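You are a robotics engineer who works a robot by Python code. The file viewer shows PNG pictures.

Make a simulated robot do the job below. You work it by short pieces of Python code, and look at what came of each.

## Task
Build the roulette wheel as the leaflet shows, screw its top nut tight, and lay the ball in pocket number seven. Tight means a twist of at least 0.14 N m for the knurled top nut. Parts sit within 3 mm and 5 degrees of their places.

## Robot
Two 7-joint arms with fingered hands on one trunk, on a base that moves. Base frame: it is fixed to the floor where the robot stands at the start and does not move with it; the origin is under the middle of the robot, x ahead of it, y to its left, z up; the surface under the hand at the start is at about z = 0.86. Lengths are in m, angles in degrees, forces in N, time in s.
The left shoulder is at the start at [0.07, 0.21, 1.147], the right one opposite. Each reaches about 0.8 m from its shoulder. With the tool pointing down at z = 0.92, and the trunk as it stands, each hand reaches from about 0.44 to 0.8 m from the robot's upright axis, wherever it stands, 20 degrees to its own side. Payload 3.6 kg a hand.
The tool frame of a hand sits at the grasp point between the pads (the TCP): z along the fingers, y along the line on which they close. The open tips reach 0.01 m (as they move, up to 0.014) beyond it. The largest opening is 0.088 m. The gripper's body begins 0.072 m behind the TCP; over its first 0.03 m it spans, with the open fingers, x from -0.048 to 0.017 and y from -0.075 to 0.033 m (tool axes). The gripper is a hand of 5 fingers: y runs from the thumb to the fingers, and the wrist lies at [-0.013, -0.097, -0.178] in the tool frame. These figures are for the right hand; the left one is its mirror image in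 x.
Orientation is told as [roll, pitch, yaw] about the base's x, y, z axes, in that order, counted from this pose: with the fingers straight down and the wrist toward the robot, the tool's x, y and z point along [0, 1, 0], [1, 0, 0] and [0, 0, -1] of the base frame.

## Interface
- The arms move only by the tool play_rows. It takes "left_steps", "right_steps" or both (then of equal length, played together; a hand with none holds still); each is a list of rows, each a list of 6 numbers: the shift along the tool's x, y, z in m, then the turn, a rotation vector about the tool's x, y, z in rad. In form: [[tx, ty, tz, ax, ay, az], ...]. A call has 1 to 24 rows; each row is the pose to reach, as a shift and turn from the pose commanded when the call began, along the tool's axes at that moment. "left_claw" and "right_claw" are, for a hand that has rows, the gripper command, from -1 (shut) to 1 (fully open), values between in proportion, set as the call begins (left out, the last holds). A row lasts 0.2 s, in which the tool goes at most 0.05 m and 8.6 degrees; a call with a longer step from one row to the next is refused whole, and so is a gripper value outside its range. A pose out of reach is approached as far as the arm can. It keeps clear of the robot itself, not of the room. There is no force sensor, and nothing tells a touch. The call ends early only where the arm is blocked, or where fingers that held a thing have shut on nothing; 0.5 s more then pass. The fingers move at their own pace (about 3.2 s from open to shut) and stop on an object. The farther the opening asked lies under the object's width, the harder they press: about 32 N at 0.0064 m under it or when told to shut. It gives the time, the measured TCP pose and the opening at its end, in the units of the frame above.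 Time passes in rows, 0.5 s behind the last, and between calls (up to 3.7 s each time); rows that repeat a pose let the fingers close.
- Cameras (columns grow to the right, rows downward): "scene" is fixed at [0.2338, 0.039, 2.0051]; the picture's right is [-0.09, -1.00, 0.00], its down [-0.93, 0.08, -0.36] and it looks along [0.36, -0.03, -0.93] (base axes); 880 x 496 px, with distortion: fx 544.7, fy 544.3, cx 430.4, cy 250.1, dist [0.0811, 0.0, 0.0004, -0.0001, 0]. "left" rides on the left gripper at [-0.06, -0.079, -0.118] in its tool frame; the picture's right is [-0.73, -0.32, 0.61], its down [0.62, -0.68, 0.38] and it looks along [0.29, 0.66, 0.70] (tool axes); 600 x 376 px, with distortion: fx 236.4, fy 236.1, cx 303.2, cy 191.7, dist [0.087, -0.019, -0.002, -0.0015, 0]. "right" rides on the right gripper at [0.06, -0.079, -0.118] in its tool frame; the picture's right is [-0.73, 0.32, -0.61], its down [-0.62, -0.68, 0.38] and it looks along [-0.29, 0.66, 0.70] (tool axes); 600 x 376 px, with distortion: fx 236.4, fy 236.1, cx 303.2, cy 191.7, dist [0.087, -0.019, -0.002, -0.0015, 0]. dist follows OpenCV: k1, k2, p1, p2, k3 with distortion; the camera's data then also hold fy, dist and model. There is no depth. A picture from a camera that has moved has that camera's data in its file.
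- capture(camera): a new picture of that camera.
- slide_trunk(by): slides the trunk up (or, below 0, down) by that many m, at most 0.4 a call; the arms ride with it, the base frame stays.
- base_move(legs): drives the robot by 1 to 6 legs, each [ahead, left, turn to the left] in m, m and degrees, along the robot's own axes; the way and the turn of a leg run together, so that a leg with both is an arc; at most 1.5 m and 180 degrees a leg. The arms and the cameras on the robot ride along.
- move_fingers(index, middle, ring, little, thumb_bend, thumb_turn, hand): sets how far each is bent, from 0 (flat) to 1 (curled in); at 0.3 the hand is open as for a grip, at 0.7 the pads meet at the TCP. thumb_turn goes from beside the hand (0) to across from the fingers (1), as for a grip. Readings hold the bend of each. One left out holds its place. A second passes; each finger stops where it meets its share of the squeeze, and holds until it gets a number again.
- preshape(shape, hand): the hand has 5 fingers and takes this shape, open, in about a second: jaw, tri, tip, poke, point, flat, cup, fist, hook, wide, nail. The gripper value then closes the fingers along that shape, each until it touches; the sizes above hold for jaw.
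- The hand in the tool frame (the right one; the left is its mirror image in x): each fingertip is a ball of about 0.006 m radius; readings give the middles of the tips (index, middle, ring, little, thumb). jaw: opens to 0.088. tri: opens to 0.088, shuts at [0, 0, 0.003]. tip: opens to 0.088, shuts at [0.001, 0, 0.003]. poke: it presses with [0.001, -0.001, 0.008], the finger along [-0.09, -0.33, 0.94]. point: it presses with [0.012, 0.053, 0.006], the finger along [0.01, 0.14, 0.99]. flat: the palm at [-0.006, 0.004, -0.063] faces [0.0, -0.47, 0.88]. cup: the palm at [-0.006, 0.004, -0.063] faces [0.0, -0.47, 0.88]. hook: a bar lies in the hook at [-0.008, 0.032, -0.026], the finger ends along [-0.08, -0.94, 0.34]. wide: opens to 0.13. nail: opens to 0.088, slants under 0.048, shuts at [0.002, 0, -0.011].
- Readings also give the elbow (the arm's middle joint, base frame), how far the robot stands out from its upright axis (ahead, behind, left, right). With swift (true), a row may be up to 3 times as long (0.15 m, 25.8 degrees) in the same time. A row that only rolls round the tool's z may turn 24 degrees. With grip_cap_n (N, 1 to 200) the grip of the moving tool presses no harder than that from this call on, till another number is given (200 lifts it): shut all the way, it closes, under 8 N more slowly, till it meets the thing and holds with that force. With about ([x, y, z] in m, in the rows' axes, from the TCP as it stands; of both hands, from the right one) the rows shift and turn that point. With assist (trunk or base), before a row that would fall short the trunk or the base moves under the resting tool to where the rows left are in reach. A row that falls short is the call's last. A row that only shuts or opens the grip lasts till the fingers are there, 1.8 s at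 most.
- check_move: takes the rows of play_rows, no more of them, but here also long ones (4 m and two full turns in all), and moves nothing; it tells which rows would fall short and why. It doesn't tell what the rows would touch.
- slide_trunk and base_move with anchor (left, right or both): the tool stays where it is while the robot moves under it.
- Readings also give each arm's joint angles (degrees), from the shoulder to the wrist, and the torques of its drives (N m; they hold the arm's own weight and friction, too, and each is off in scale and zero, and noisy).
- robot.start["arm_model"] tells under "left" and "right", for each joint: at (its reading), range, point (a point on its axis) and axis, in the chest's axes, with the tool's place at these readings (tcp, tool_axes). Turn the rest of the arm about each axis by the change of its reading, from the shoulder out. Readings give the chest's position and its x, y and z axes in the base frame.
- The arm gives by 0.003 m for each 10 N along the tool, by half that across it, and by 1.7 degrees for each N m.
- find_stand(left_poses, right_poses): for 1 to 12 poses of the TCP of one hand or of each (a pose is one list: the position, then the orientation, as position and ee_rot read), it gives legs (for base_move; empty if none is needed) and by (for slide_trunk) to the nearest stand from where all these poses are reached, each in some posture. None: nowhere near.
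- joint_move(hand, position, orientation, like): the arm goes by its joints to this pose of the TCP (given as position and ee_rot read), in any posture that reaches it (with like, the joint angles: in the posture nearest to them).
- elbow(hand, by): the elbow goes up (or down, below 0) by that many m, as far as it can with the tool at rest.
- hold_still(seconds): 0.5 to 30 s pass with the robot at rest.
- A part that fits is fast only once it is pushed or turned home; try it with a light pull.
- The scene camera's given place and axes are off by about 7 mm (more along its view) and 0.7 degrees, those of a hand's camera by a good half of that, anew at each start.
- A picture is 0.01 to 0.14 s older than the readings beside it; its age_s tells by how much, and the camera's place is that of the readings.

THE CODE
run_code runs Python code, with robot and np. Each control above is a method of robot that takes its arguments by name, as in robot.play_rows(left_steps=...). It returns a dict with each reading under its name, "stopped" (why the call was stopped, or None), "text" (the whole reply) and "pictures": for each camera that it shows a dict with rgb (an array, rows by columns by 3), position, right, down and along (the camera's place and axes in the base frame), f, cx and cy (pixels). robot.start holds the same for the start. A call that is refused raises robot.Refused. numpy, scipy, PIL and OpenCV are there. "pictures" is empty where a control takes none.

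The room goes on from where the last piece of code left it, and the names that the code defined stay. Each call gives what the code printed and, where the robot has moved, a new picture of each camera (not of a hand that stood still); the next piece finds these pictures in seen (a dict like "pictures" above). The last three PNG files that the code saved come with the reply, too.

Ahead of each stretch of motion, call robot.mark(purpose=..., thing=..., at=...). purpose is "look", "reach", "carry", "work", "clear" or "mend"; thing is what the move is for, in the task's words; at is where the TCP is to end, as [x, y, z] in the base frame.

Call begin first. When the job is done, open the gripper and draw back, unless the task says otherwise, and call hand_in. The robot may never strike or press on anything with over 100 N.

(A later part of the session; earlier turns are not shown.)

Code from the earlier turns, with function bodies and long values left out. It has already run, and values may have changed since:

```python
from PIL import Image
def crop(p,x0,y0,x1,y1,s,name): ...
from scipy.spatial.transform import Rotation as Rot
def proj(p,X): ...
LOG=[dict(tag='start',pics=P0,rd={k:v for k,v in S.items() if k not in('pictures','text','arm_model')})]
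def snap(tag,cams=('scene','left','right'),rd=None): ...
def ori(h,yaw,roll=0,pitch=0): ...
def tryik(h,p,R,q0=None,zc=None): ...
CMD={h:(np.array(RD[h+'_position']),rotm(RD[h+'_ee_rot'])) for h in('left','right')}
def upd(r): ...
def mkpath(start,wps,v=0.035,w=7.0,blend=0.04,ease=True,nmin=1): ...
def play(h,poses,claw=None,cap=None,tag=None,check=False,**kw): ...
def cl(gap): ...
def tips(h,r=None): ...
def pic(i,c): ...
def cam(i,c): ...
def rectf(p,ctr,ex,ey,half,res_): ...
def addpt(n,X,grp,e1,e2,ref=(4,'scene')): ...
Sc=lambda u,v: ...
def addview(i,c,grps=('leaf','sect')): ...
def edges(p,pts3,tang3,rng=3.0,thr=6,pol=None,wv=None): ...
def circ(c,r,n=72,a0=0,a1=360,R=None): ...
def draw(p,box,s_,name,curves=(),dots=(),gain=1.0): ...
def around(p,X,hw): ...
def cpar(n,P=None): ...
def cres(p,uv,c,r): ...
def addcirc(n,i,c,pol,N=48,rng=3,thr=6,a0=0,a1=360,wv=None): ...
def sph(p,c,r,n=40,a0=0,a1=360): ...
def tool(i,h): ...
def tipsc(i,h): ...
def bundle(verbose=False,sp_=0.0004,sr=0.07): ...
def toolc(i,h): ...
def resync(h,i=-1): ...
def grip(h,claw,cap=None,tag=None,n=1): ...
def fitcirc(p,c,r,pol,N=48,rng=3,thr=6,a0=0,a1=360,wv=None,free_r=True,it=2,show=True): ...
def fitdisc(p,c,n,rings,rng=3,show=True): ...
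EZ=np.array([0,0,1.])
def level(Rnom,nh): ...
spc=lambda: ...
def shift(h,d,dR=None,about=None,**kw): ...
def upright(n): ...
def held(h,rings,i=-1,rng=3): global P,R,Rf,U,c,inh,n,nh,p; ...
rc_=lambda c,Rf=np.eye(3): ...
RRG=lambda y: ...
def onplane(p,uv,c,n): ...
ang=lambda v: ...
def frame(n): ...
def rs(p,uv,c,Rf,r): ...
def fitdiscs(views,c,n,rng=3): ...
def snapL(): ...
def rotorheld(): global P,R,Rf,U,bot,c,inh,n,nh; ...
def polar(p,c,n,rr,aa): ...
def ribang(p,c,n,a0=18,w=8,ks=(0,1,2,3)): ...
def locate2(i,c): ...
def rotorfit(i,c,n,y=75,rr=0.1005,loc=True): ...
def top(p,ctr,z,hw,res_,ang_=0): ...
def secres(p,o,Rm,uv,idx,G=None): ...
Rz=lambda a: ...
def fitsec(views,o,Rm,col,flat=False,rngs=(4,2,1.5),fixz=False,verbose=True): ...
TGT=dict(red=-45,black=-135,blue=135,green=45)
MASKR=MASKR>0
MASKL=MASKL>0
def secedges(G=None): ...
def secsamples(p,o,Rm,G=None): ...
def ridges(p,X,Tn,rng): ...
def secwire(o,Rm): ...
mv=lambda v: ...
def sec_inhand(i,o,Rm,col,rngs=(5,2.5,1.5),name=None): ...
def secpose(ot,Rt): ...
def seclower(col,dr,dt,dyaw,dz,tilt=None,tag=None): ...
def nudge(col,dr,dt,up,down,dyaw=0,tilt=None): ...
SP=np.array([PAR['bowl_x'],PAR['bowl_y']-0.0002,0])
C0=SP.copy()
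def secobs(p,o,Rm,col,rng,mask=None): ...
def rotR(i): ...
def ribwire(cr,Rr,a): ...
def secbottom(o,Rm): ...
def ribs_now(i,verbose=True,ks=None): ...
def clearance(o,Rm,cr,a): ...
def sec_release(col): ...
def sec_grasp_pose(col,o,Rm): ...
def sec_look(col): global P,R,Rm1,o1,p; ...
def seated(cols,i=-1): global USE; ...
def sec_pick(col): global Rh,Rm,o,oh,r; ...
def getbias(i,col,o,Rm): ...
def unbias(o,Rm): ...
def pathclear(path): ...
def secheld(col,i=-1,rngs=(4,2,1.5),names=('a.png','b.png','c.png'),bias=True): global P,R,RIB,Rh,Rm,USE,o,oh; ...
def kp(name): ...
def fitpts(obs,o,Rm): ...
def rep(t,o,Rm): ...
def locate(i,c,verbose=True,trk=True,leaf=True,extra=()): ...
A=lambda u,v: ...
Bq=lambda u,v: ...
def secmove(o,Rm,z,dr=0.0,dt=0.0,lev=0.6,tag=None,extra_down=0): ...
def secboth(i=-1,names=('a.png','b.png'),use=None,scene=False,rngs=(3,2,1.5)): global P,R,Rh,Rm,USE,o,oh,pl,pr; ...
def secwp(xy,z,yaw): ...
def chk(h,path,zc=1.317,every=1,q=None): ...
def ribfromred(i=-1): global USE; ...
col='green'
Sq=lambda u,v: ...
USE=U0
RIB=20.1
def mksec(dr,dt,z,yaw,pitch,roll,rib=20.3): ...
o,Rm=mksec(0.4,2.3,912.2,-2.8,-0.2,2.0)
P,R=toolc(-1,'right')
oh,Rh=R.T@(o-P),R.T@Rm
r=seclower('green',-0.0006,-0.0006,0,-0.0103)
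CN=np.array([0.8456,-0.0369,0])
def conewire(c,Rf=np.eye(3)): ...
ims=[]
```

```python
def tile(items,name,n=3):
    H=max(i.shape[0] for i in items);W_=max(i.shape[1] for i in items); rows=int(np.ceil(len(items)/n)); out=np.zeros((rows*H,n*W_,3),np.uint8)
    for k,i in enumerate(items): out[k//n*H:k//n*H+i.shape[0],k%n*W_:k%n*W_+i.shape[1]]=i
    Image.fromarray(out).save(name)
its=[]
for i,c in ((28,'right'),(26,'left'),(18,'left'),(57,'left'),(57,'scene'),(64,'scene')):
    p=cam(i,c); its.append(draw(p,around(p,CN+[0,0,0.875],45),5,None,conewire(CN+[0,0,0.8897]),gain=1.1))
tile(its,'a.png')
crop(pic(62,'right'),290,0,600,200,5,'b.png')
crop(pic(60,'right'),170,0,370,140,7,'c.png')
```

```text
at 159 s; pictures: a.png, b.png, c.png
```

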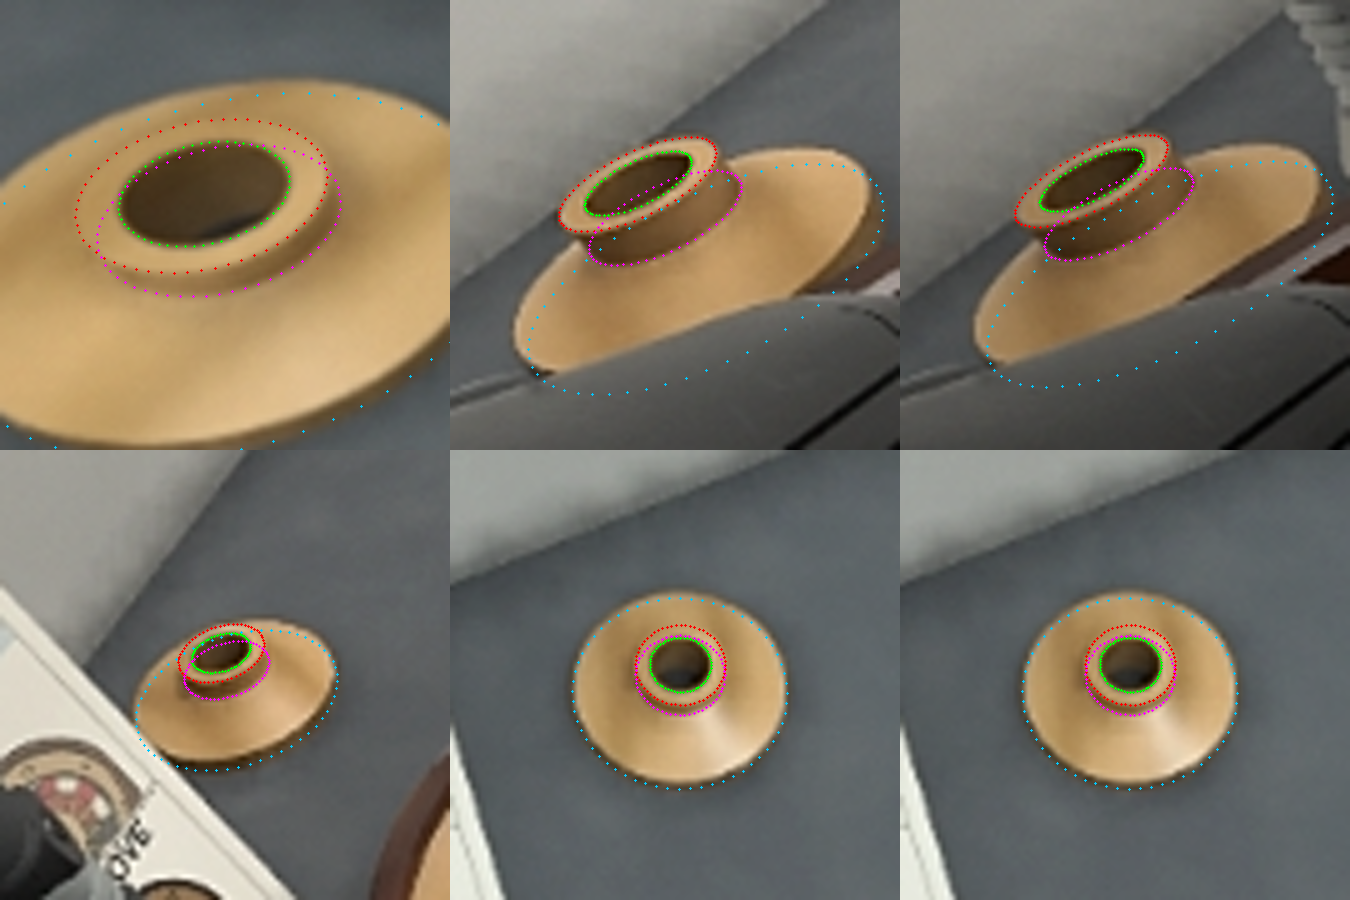

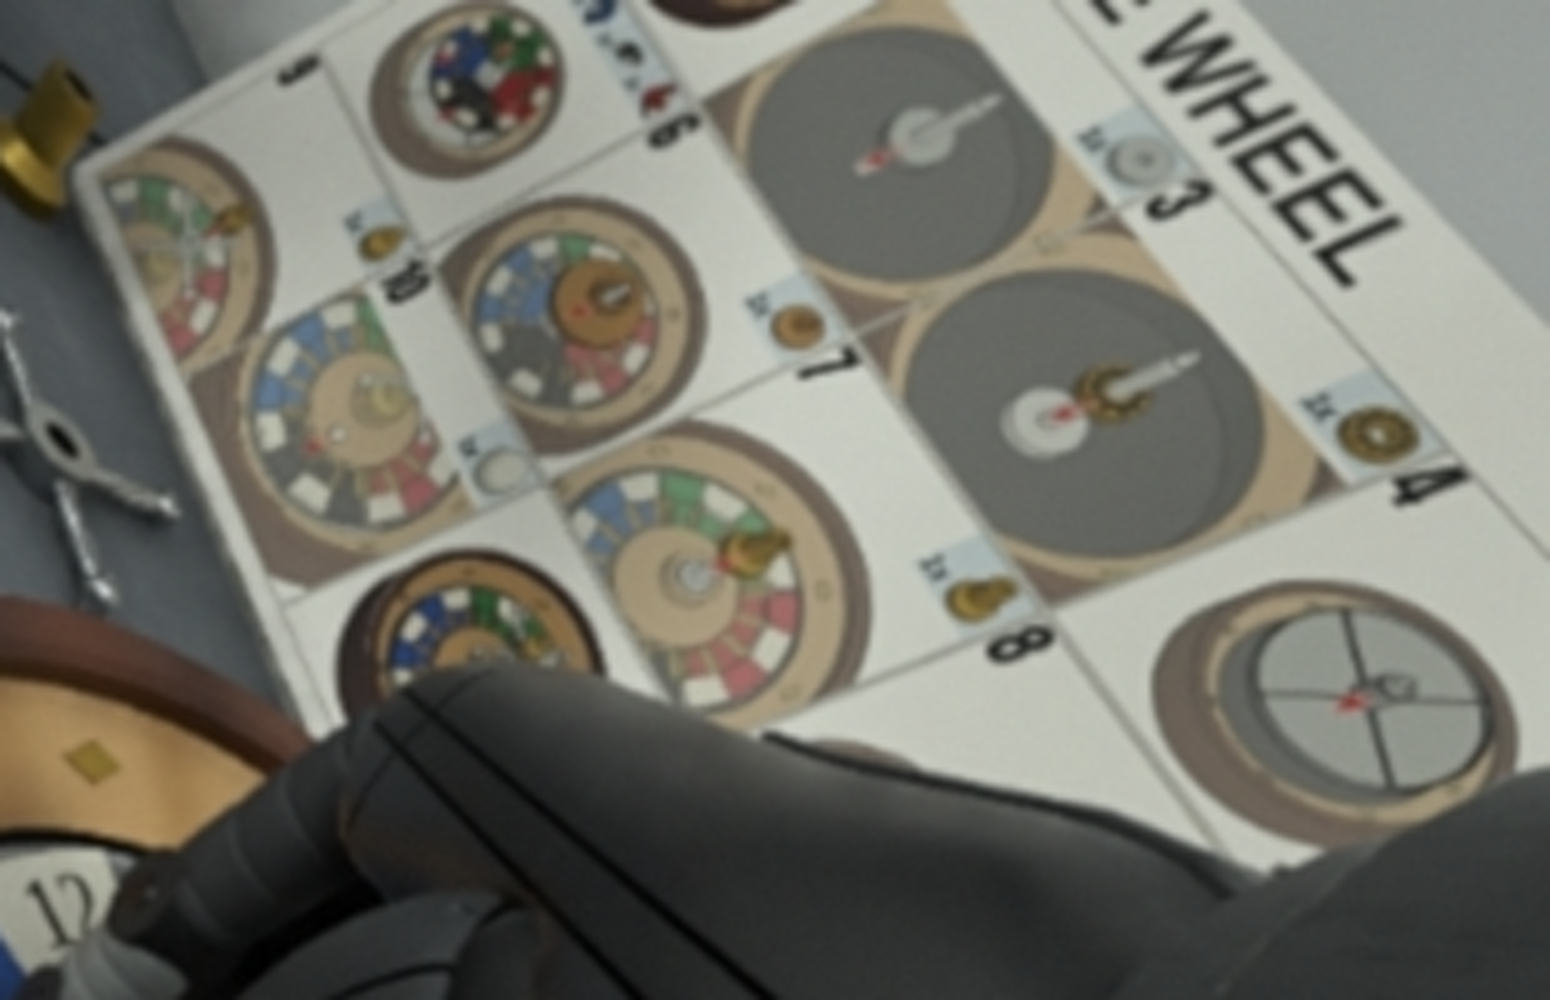

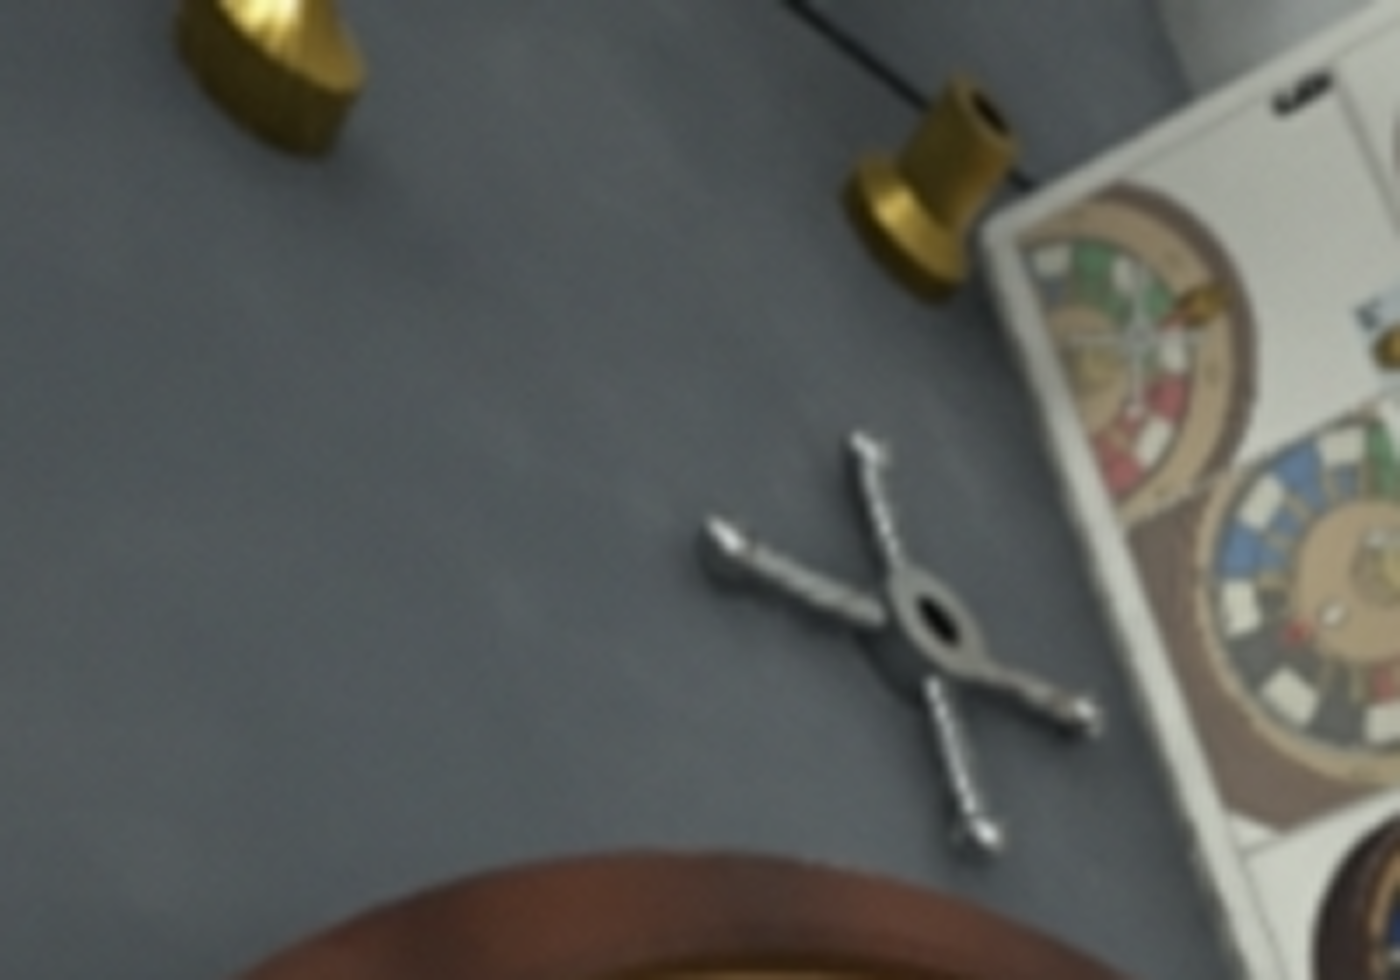

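```python
p0,R1=CMD['right']; Rc0=ori('right',5,24)
wps=[(p0+[0.002,0.002,0.04],R1),((0.625,0.0,0.985),ori('right',132)),((0.70,-0.05,1.015),ori('right',72,8)),(CN+[0,0,1.02],Rc0)]
path=[(p0+[0,0,0.005],R1)]+mkpath((p0+[0,0,0.005],R1),wps,blend=0.03,w=8.2)
print(len(path)); chk('right',path,every=2)
```

```text
23
[0.578 0.027 0.917] [ -1.   1. 157.] [71, 3, -103, 46, 123, -72, -105] 0.0 spindle top in tool [ 0.06   0.003 -0.076]
[0.582 0.027 0.946] [ -1.   1. 155.] [73, 6, -100, 52, 122, -73, -100] 0.0 spindle top in tool [ 0.062  0.006 -0.047]
[0.609 0.01  0.973] [ -0.   0. 139.] [75, 15, -96, 60, 120, -67, -86] 0.0 spindle top in tool [ 0.068  0.022 -0.019]
[ 0.633 -0.005  0.987] [  1.  -1. 124.] [74, 21, -92, 66, 116, -61, -72] 0.0 spindle top in tool [ 0.082  0.028 -0.003]
[ 0.655 -0.02   0.997] [  3.  -1. 108.] [73, 26, -89, 70, 111, -56, -56] 0.0 spindle top in tool [0.103 0.026 0.011]
[ 0.675 -0.033  1.005] [ 5. -1. 92.] [73, 31, -87, 74, 105, -51, -39] 0.0 spindle top in tool [0.124 0.011 0.025]
[ 0.698 -0.045  1.012] [ 7. -0. 76.] [73, 34, -87, 76, 97, -47, -20] 0.0 spindle top in tool [ 0.146 -0.018  0.039]
[ 0.725 -0.048  1.016] [10. -1. 61.] [73, 35, -86, 76, 90, -43, -2] 0.0 spindle top in tool [ 0.157 -0.069  0.052]
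[ 0.758 -0.045  1.017] [14. -2. 45.] [72, 33, -85, 72, 81, -39, 16] 0.0 spindle top in tool [ 0.151 -0.135  0.059]
[ 0.792 -0.042  1.018] [18. -2. 30.] [72, 31, -84, 68, 71, -38, 36] 0.0 spindle top in tool [ 0.121 -0.204  0.059]
[ 0.825 -0.039  1.019] [22. -1. 14.] [71, 27, -82, 61, 61, -40, 54] 0.0 spindle top in tool [ 0.065 -0.266  0.05 ]
[ 0.846 -0.037  1.02 ] [24.  0.  5.] [71, 23, -80, 55, 56, -42, 64] 0.0 spindle top in tool [ 0.021 -0.295  0.04 ]
every row is in reach
at 159 s; pictures: scene
```

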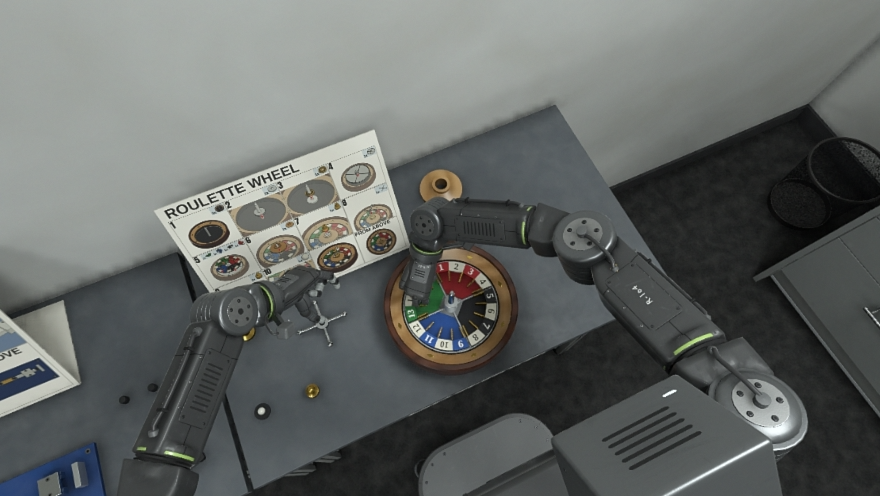

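```python
r=sec_release('green')
robot.mark(purpose='reach',thing='wooden cone of the roulette wheel',at=(CN+[0,0,0.888]).tolist())
r=play('right',path)
r=upd(robot.preshape(shape='tip',hand='right')); snap('above cone',rd=r); print(r['right_fingertips'],r['right_finger_gap'])
out=seated(['red','black','blue','green'])
```

```text
n=3 t=161.2 pos [0.5752 0.0255 0.9113] rot [-0.9, 0.9, 156.6] err mm [-2.5 -1.7 -1.1] deg [ 0.2  0.3 -0. ] gap 0.0092
   q [72.4, 3.5, -106.8, 47.7, 127.2, -69.5, -106.2] tau [18.75, -0.66, 4.01, 0.28, 0.46, -0.32, 0.04] chest z 1.317
log 70 green released
[[0.007, 0.0113, 0.0027], [-0.0067, 0.01, 0.0024], [-0.0212, -0.006, -0.0465], [-0.0311, -0.0065, -0.0522], [0.0004, -0.011, 0.002]]
n=23 t=167.1 pos [ 0.8434 -0.0381  1.0162] rot [24.2, 0.1, 5.1] err mm [-2.2 -1.2 -3.8] deg [0.2 0.1 0.1] gap 0.0099
   q [99.0, 11.8, -148.7, 57.7, 100.3, -11.0, 79.6] tau [23.24, 0.16, 3.39, -3.27, -0.15, 0.33, 0.06] chest z 1.3156
log 71 above cone
[[0.0012, 0.048, 0.0029], [-0.0073, -0.0041, -0.0374], [-0.0212, -0.006, -0.0465], [-0.0311, -0.0065, -0.0522], [0.0, -0.0478, 0.0019]] 0.0777
red o [ 0.5493 -0.0281  0.9063] yaw,pitch,roll [-24.18   0.44   0.6 ] ['78:-0.03/0.10', '78:0.05/0.15']
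black o [ 0.5464 -0.027   0.9111] yaw,pitch,roll [-113.6     3.4     1.46] ['70:0.05/0.17', '74:-0.01/0.11']
blue o [ 0.5489 -0.0264  0.9055] yaw,pitch,roll [155.25  -0.2    0.39] ['100:0.03/0.13', '74:0.04/0.09']
green o [ 0.548  -0.0272  0.9063] yaw,pitch,roll [65.1   0.04 -0.03] ['81:-0.01/0.09', '85:0.09/0.13']
rib 20.1
at 170 s; pictures: scene, right, b.png
```

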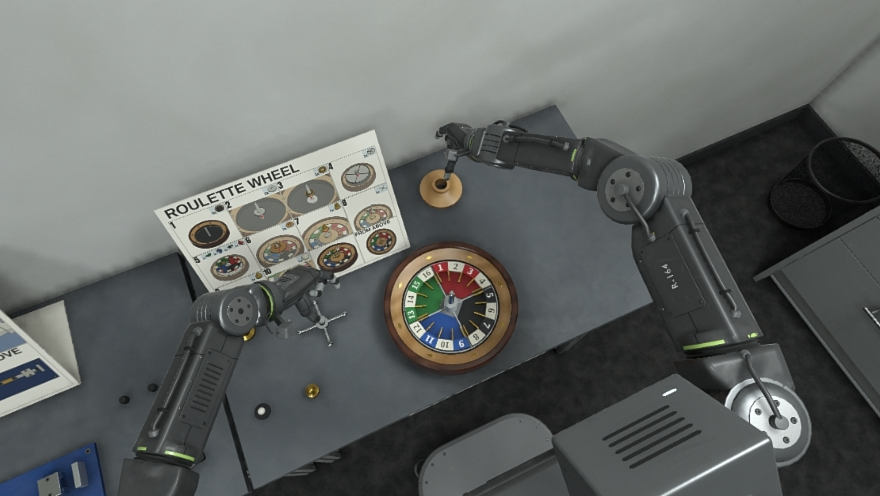

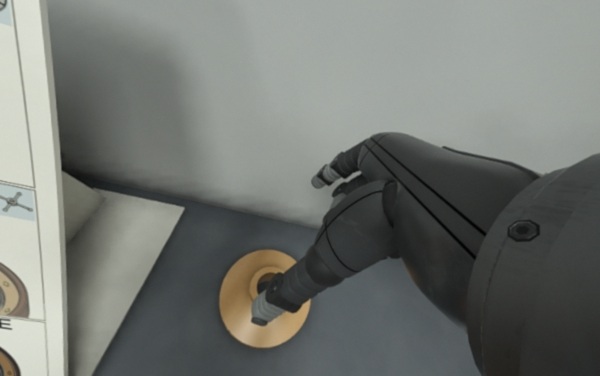

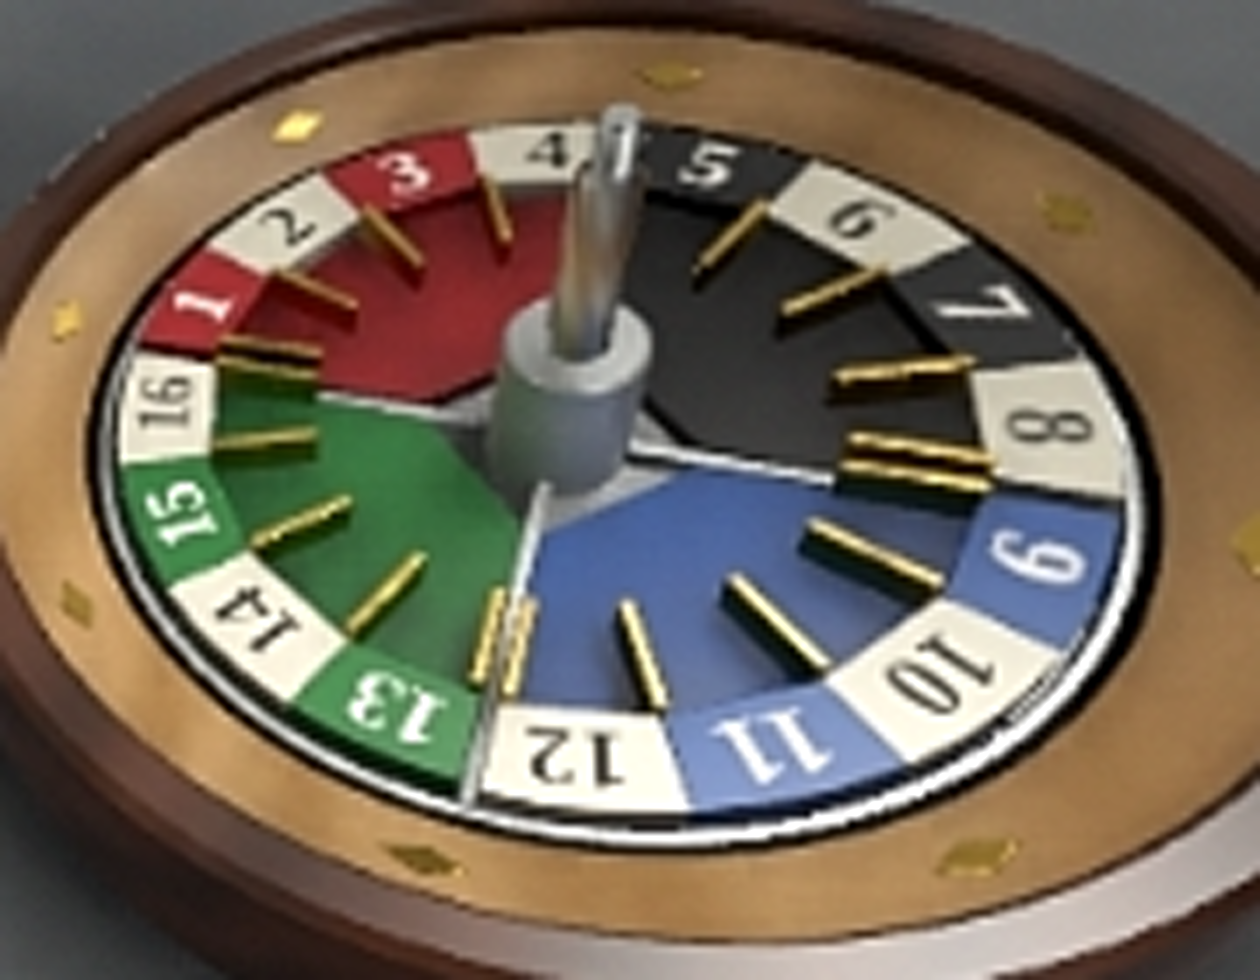

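```python
U0=USE; USE='wbf'
fitsec([(cam(67,'right'),MASKR),(cam(71,'left'),MASKL),cam(71,'scene')],C0+[0,0,0.906],Rz(RIB-135),'black',rngs=(2,1.5)); USE=U0
r=upd(robot.slide_trunk(by=-0.1)); print(r['stopped'],r['chest position'],r['right_position'],r['left_position'])
ZC=r['chest position'][2]
snap('trunk down',rd=r)
locate(-1,'left'); resync('left'); resync('right'); print(CMD['right'][0],CMD['left'][0])
p=cam(-1,'right')
c1,r1,uv1=fitcirc(p,CN+[0,0,0.8897],0.0143,pol=0,rng=4)
draw(p,(170,130,420,376),4,'a.png',conewire(CN+[0,0,0.8897]),[uv1],gain=1.2)
```

```text
black o [ 0.5487 -0.027   0.9071] yaw,pitch,roll [-115.15    0.4     0.34] ['56:0.02/0.11', '58:0.02/0.13', '51:0.04/0.13']
None [0.1275, -0.1607, 1.2174] [0.8437, -0.0381, 0.9162] [0.5206, 0.1951, 0.9987]
log 72 trunk down
locate left 199 24 [-0.62 -0.91 -0.49] [-0.033 -0.062 -0.028] res 0.12
[ 0.8436 -0.0385  0.9173] [0.5202 0.1954 0.9984]
Traceback (most recent call last):
  File "code23", line 10, in <lambda>
    so=least_squares(lambda x:np.r_[cres(p,uv,np.r_[x[:2],c[2]],x[2]),(x[2]-r)*(0 if free_r else 1e5)],np.r_[c[:2],r],loss='cauchy',f_scale=0.3,x_scale=1e-3)
                                    ~~~~^^^^^^^^^^^^^^^^^^^^^^^^^^^^^
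  File "code16", line 11, in cres
    X=onz(p,uv,c[2]); d=X-c; d/=np.linalg.norm(d,axis=1)[:,None]; Y=c+r*d
  File "code3", line 15, in onz
    d=ray(p,uv); o=np.array(p['position'])
  File "code3", line 10, in ray
    n=cv2.undistortPointsIter(np.array(uv,float).reshape(-1,1,2),Kof(p),np.array(p['dist'],float),None,None,(cv2.TERM_CRITERIA_COUNT|cv2.TERM_CRITERIA_EPS,100,1e-9)).reshape(-1,2)
      ~~~~~~~~~~~~~~~~~~~~~~~^^^^^^^^^^^^^^^^^^^^^^^^^^^^^^^^^^^^^^^^^^^^^^^^^^^^^^^^^^^^^^^^^^^^^^^^^^^^^^^^^^^^^^^^^^^^^^^^^^^^^^^^^^^^^^^^^^^^^^^^^^^^^^^^^^^^^^^^
cv2.error: OpenCV(4.12.0) /io/opencv/modules/calib3d/src/undistort.dispatch.cpp:347: error: (-215:Assertion failed) CV_IS_MAT(_src) && CV_IS_MAT(_dst) && (_src->rows == 1 || _src->cols == 1) && (_dst->rows == 1 || _dst->cols == 1) && _src->cols + _src->rows - 1 == _dst->rows + _dst->cols - 1 && (CV_MAT_TYPE(_src->type) == CV_32FC2 || CV_MAT_TYPE(_src->type) == CV_64FC2) && (CV_MAT_TYPE(_dst->type) == CV_32FC2 || CV_MAT_TYPE(_dst->type) == CV_64FC2) in function 'cvUndistortPointsInternal'
at 176 s; pictures: scene, right, left
```

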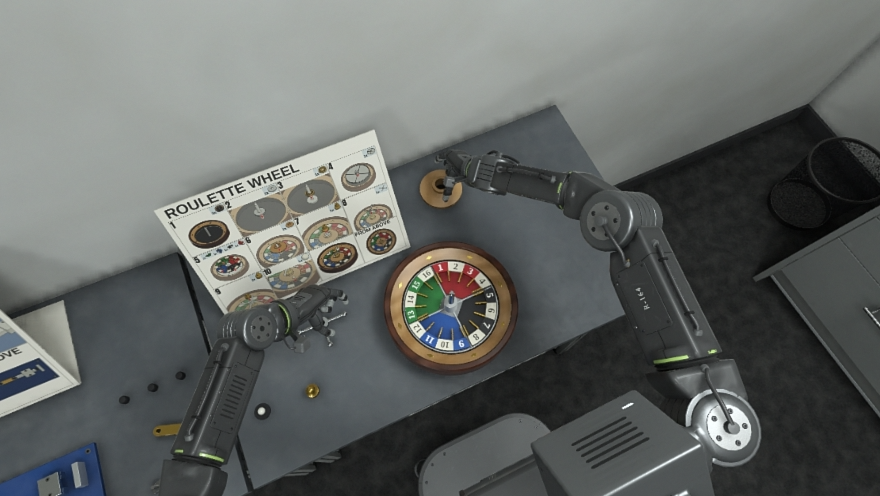

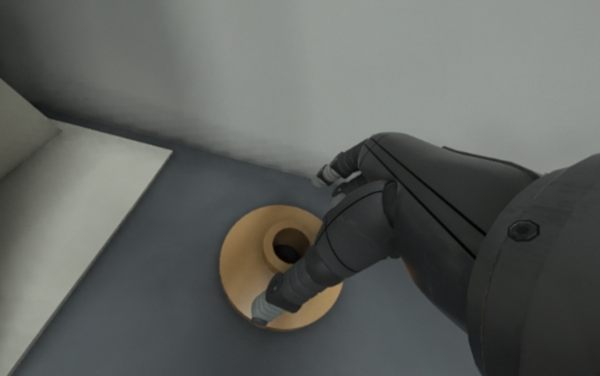

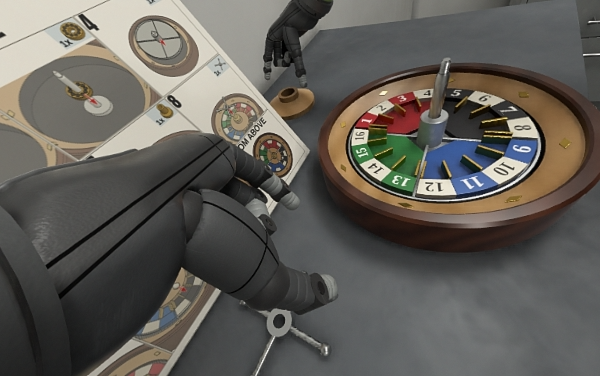

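```python
p=cam(-1,'right')
def conewire(c,Rf=np.eye(3)):
    return [circ(c+Rf@[0,0,dz],r,72,0,360,Rf)[0] for r,dz in((0.021,0),(0.0143,0),(0.0505,-0.0225))]
draw(p,(200,180,370,350),6,'a.png',conewire(CN+[0,0,0.8897]),[proj(p,CN+[0.0505,0,0.8672])],gain=1.4)
crop(pic(-1,'left'),180,50,320,200,7,'b.png')
```

```text
at 176 s; pictures: a.png, b.png
```

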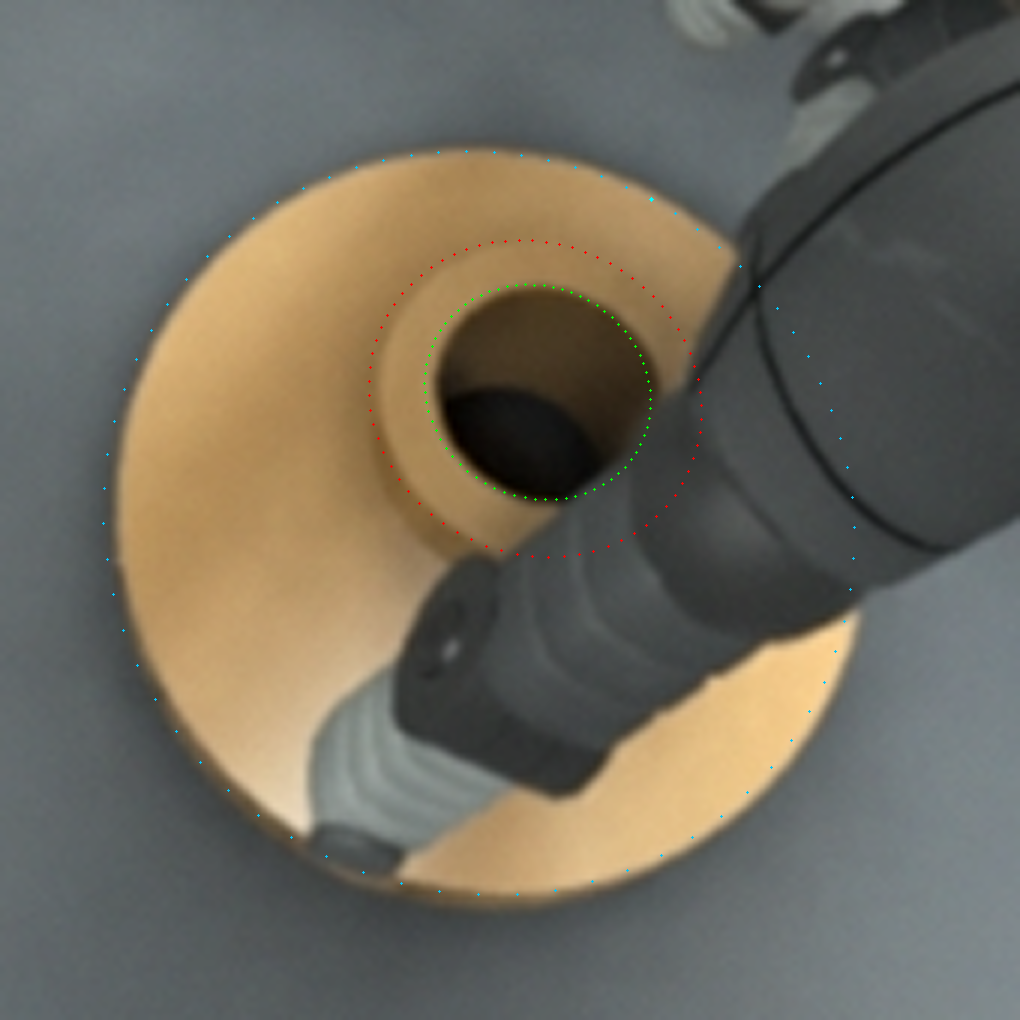

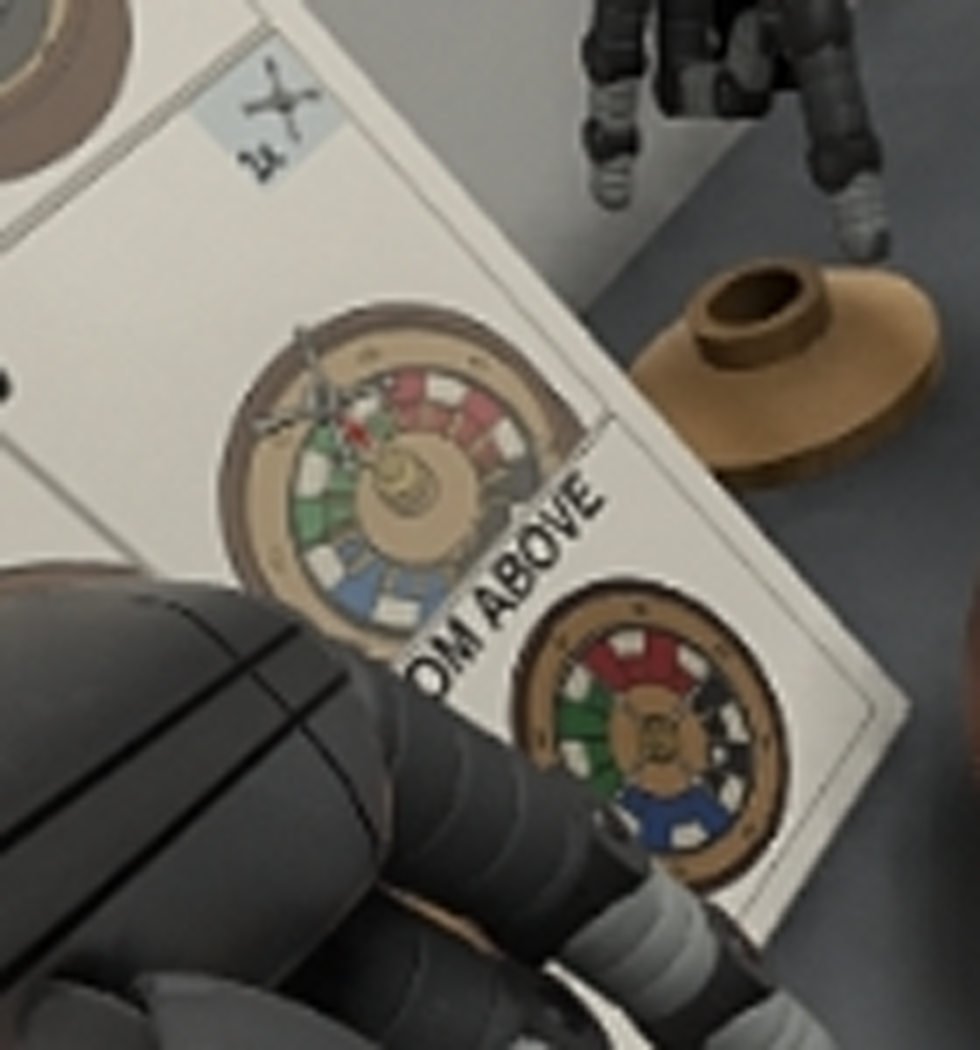

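```python
c1,r1,uv1=fitcirc(p,CN+[0,-0.001,0.8897],0.0143,pol=None,rng=3,a0=-80,a1=165)
c2,r2,uv2=fitcirc(p,CN+[0,-0.001,0.8672],0.0505,pol=None,rng=3,a0=-10,a1=115)
CR=[(r1,0,None,-80,165,48,None),(r2,-0.0225,None,-10,120,40,None),(r2,-0.0225,None,200,250,16,None)]
c,n,Rf,U=fitdisc(p,c1,EZ,CR)
tipT=np.array([0.0006,-0.001,0.003])
G=np.r_[c1[:2],0.8897-0.0048]-Rc0@tipT; print(G)
path=mkpath(CMD['right'],[(G+[0,0,0.012],Rc0),(G,Rc0)],v=0.008); chk('right',path,zc=ZC)
```

```text
circle [ 0.846  -0.0382  0.8897] r 0.0143 n 44 sd 0.09
circle [ 0.8467 -0.0382  0.8672] r 0.0506 n 48 sd 0.07
disc [ 0.8461 -0.0382  0.8894] tilt deg [-0.7493 -0.1877] n [45, 40, 16] mad 0.07
[ 0.8471 -0.0399  0.8874]
[ 0.844 -0.039  0.915] [24.  0.  5.] [90, 19, -125, 55, 82, -22, 77] 0.0001 spindle top in tool [ 0.066 -0.293 -0.054]
[ 0.845 -0.039  0.909] [24.  0.  5.] [85, 21, -115, 54, 75, -27, 74] 0.0 spindle top in tool [ 0.068 -0.294 -0.06 ]
[ 0.846 -0.04   0.902] [24.  0.  5.] [81, 21, -108, 53, 71, -29, 72] 0.0 spindle top in tool [ 0.072 -0.295 -0.067]
[ 0.847 -0.04   0.895] [24.  0.  5.] [78, 21, -103, 52, 69, -30, 70] 0.0 spindle top in tool [ 0.075 -0.296 -0.073]
[ 0.847 -0.04   0.89 ] [24.  0.  5.] [76, 21, -100, 51, 67, -31, 68] 0.0 spindle top in tool [ 0.077 -0.296 -0.077]
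[ 0.847 -0.04   0.887] [24.  0.  5.] [75, 21, -97, 50, 65, -31, 67] 0.0 spindle top in tool [ 0.078 -0.296 -0.08 ]
every row is in reach
at 179 s; pictures: scene
```

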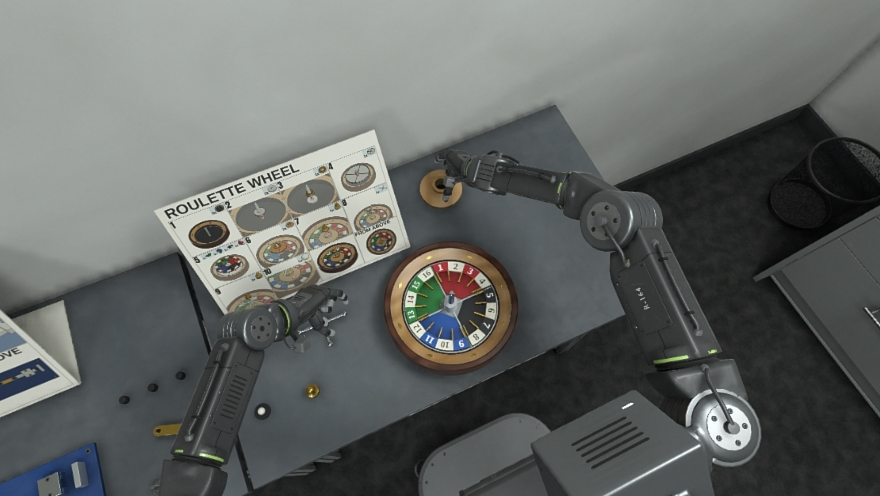

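```python
r=play('right',path,claw=cl(0.054),tag='at cone'); snapL(); print(r['right_fingertips'])
p=cam(-1,'right'); P,R=toolc(-1,'right')
CR=[(r1,0,None,-20,150,40,None),(r2,-0.0225,None,30,215,70,None)]
c,n,Rf,U=fitdisc(p,c1,EZ,CR)
print('tips rel collar',np.round((np.array(r['right_fingertips'])[[0,4]]@R.T+P-c)@Rz(5)*1000,1))
draw(p,(200,140,400,340),5,'a.png',conewire(c,Rf),U,gain=1.4)
crop(pic(-1,'left'),250,50,330,130,10,'b.png')
```

```text
n=6 t=182.5 pos [ 0.8479 -0.0391  0.8858] rot [24.2, 0.1, 5.3] err mm [ 0.8  0.8 -1.6] deg [0.2 0.1 0.3] gap 0.0525
   q [89.4, 14.9, -134.7, 51.0, 90.1, -15.9, 76.1] tau [22.08, 0.06, 4.03, -2.92, -0.17, 0.41, 0.06] chest z 1.2172
log 73 at cone
[[0.0005, 0.032, 0.0038], [-0.0066, -0.0031, -0.039], [-0.0216, -0.0056, -0.0459], [-0.0311, -0.0065, -0.0522], [-0.0003, -0.0328, 0.0018]]
disc [ 0.8466 -0.037   0.8888] tilt deg [-0.8986 -0.5645] n [40, 70] mad 0.06
tips rel collar [[ 32.8   0.9  -5.4]
 [-32.   -0.8  -3.7]]
at 182 s; pictures: scene, right, a.png, b.png
```

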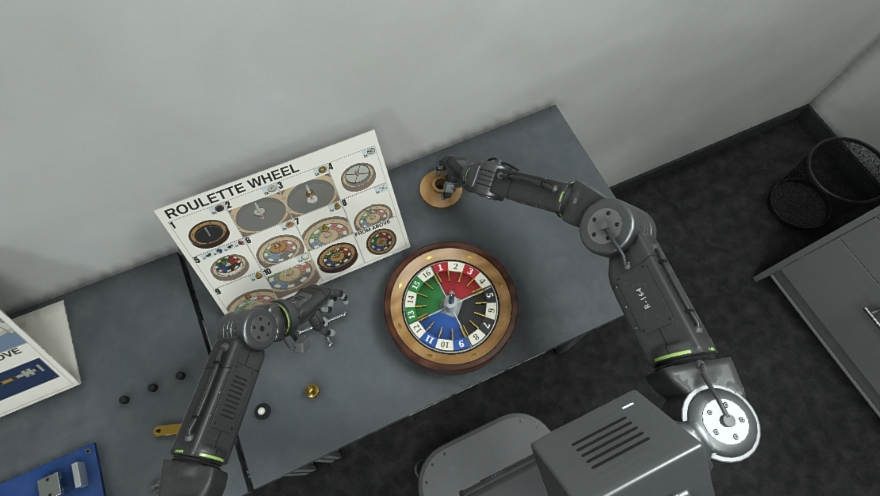

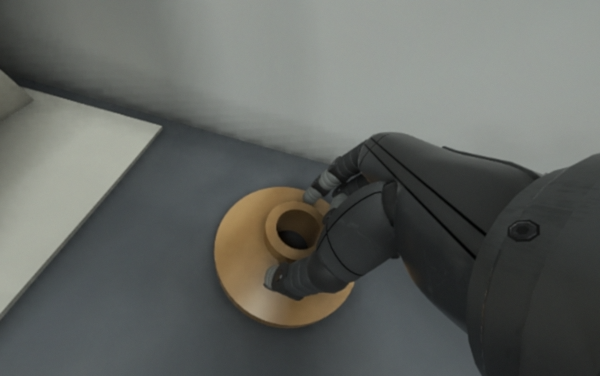

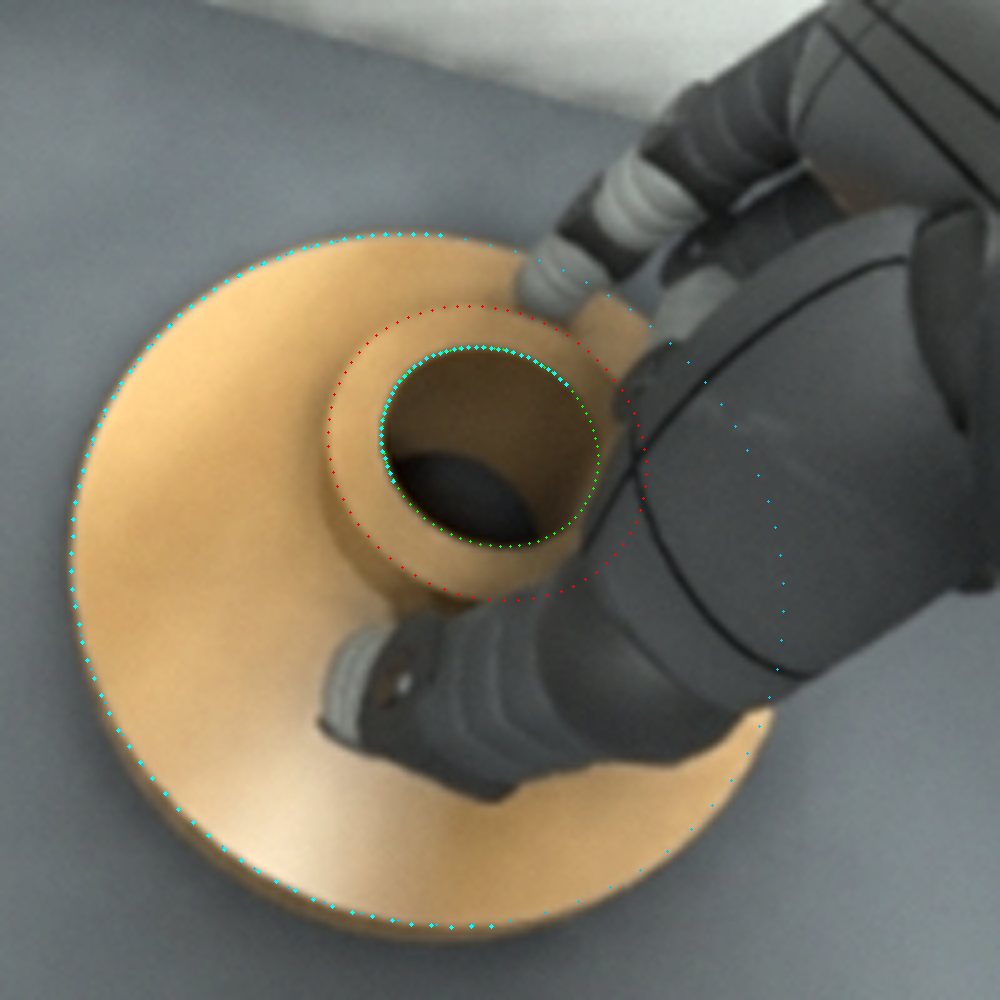

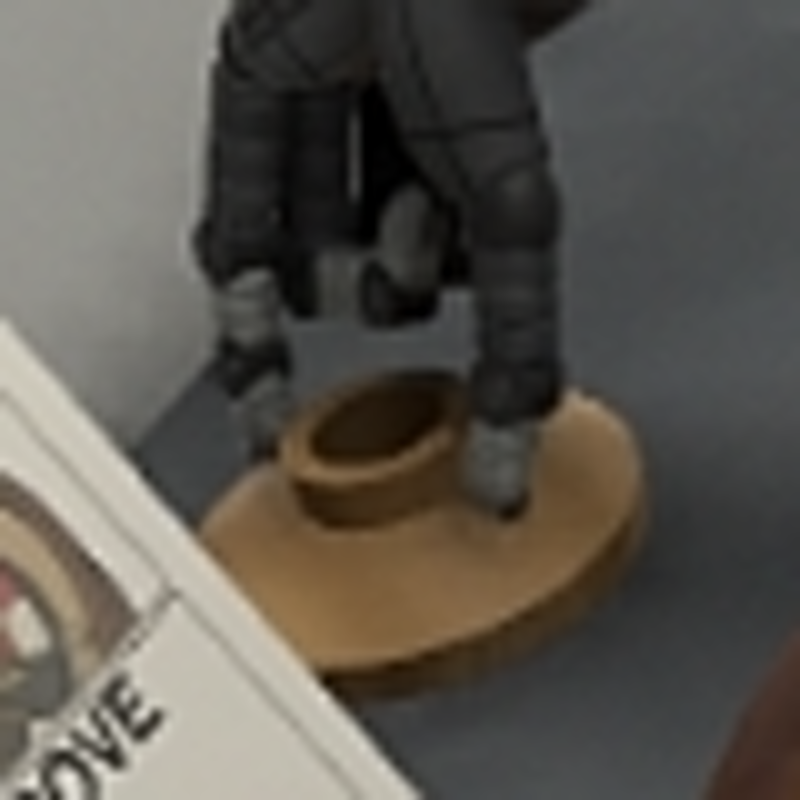

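```python
p0,R1=CMD['right']
r=play('right',[(p0+[0,0,0.0008],R1)]*5,claw=-1,cap=12,tag='cone gripped'); print(r['right_fingertips'])
p=cam(-1,'right'); P,R=toolc(-1,'right'); c,n,Rf,U=fitdisc(p,c,n,CR)
print('tips rel collar',np.round((np.array(r['right_fingertips'])[[0,4]]@R.T+P-c)@Rz(5)*1000,1))
draw(p,(200,140,400,340),5,'a.png',conewire(c,Rf),U,gain=1.4)
inh=R.T@(c-P); nh=R.T@n
if 0.03<r['right_finger_gap']<0.046 and np.degrees(np.arccos(n[2]))<5:
    robot.mark(purpose='carry',thing='wooden cone over the rotor hub',at=(SP+[0,0,0.928]).tolist())
    r=shift('right',[-0.002,0,0.02],v=0.007,tag='cone lifted'); print(r['right_fingertips'])
    p=cam(-1,'right'); P,R=toolc(-1,'right'); c,n,Rf,U=fitdisc(p,P+R@inh,R@nh,CR,rng=5); inh=R.T@(c-P); nh=R.T@n; print(inh,nh)
    draw(p,(200,140,400,340),5,'b.png',conewire(c,Rf),U,gain=1.4)
```

```text
n=5 t=184.9 pos [ 0.8457 -0.0379  0.8884] rot [24.2, -0.1, 5.1] err mm [-1.4  2.   0.2] deg [ 0.2 -0.1  0.1] gap 0.0353
   q [89.4, 15.6, -133.4, 51.7, 87.6, -16.5, 77.4] tau [20.08, -0.14, 3.1, -2.12, -0.1, 0.0, 0.03] chest z 1.2165
log 74 cone gripped
[[0.001, 0.0209, 0.0026], [-0.0062, -0.0031, -0.048], [-0.0209, -0.0064, -0.053], [-0.0299, -0.0078, -0.0585], [0.0001, -0.0282, 0.0024]]
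disc [ 0.8452 -0.0373  0.8885] tilt deg [-0.8687 -0.5643] n [40, 70] mad 0.06
tips rel collar [[ 22.7   1.1  -1.9]
 [-26.4   0.2  -2.1]]
n=5 t=186.5 pos [ 0.8462 -0.0384  0.9073] rot [24.2, 0.0, 5.1] err mm [ 1.1  1.5 -0.9] deg [0.2 0.  0.1] gap 0.0341
   q [88.7, 19.8, -123.0, 55.6, 78.8, -23.0, 77.7] tau [22.53, 0.01, 5.37, -2.04, -0.09, 0.46, 0.04] chest z 1.2168
log 75 cone lifted
[[0.001, 0.0205, 0.0041], [-0.0078, -0.0022, -0.0493], [-0.0204, -0.0041, -0.0554], [-0.0311, -0.0042, -0.0598], [0.0008, -0.0273, 0.0017]]
disc [ 0.8432 -0.0372  0.9076] tilt deg [ 0.3617 -3.6834] n [40, 65] mad 0.07
[ 0.0005 -0.0015  0.0006] [ 0.3485 -0.0015 -0.9373]
at 186 s; pictures: scene, right, a.png, b.png
```

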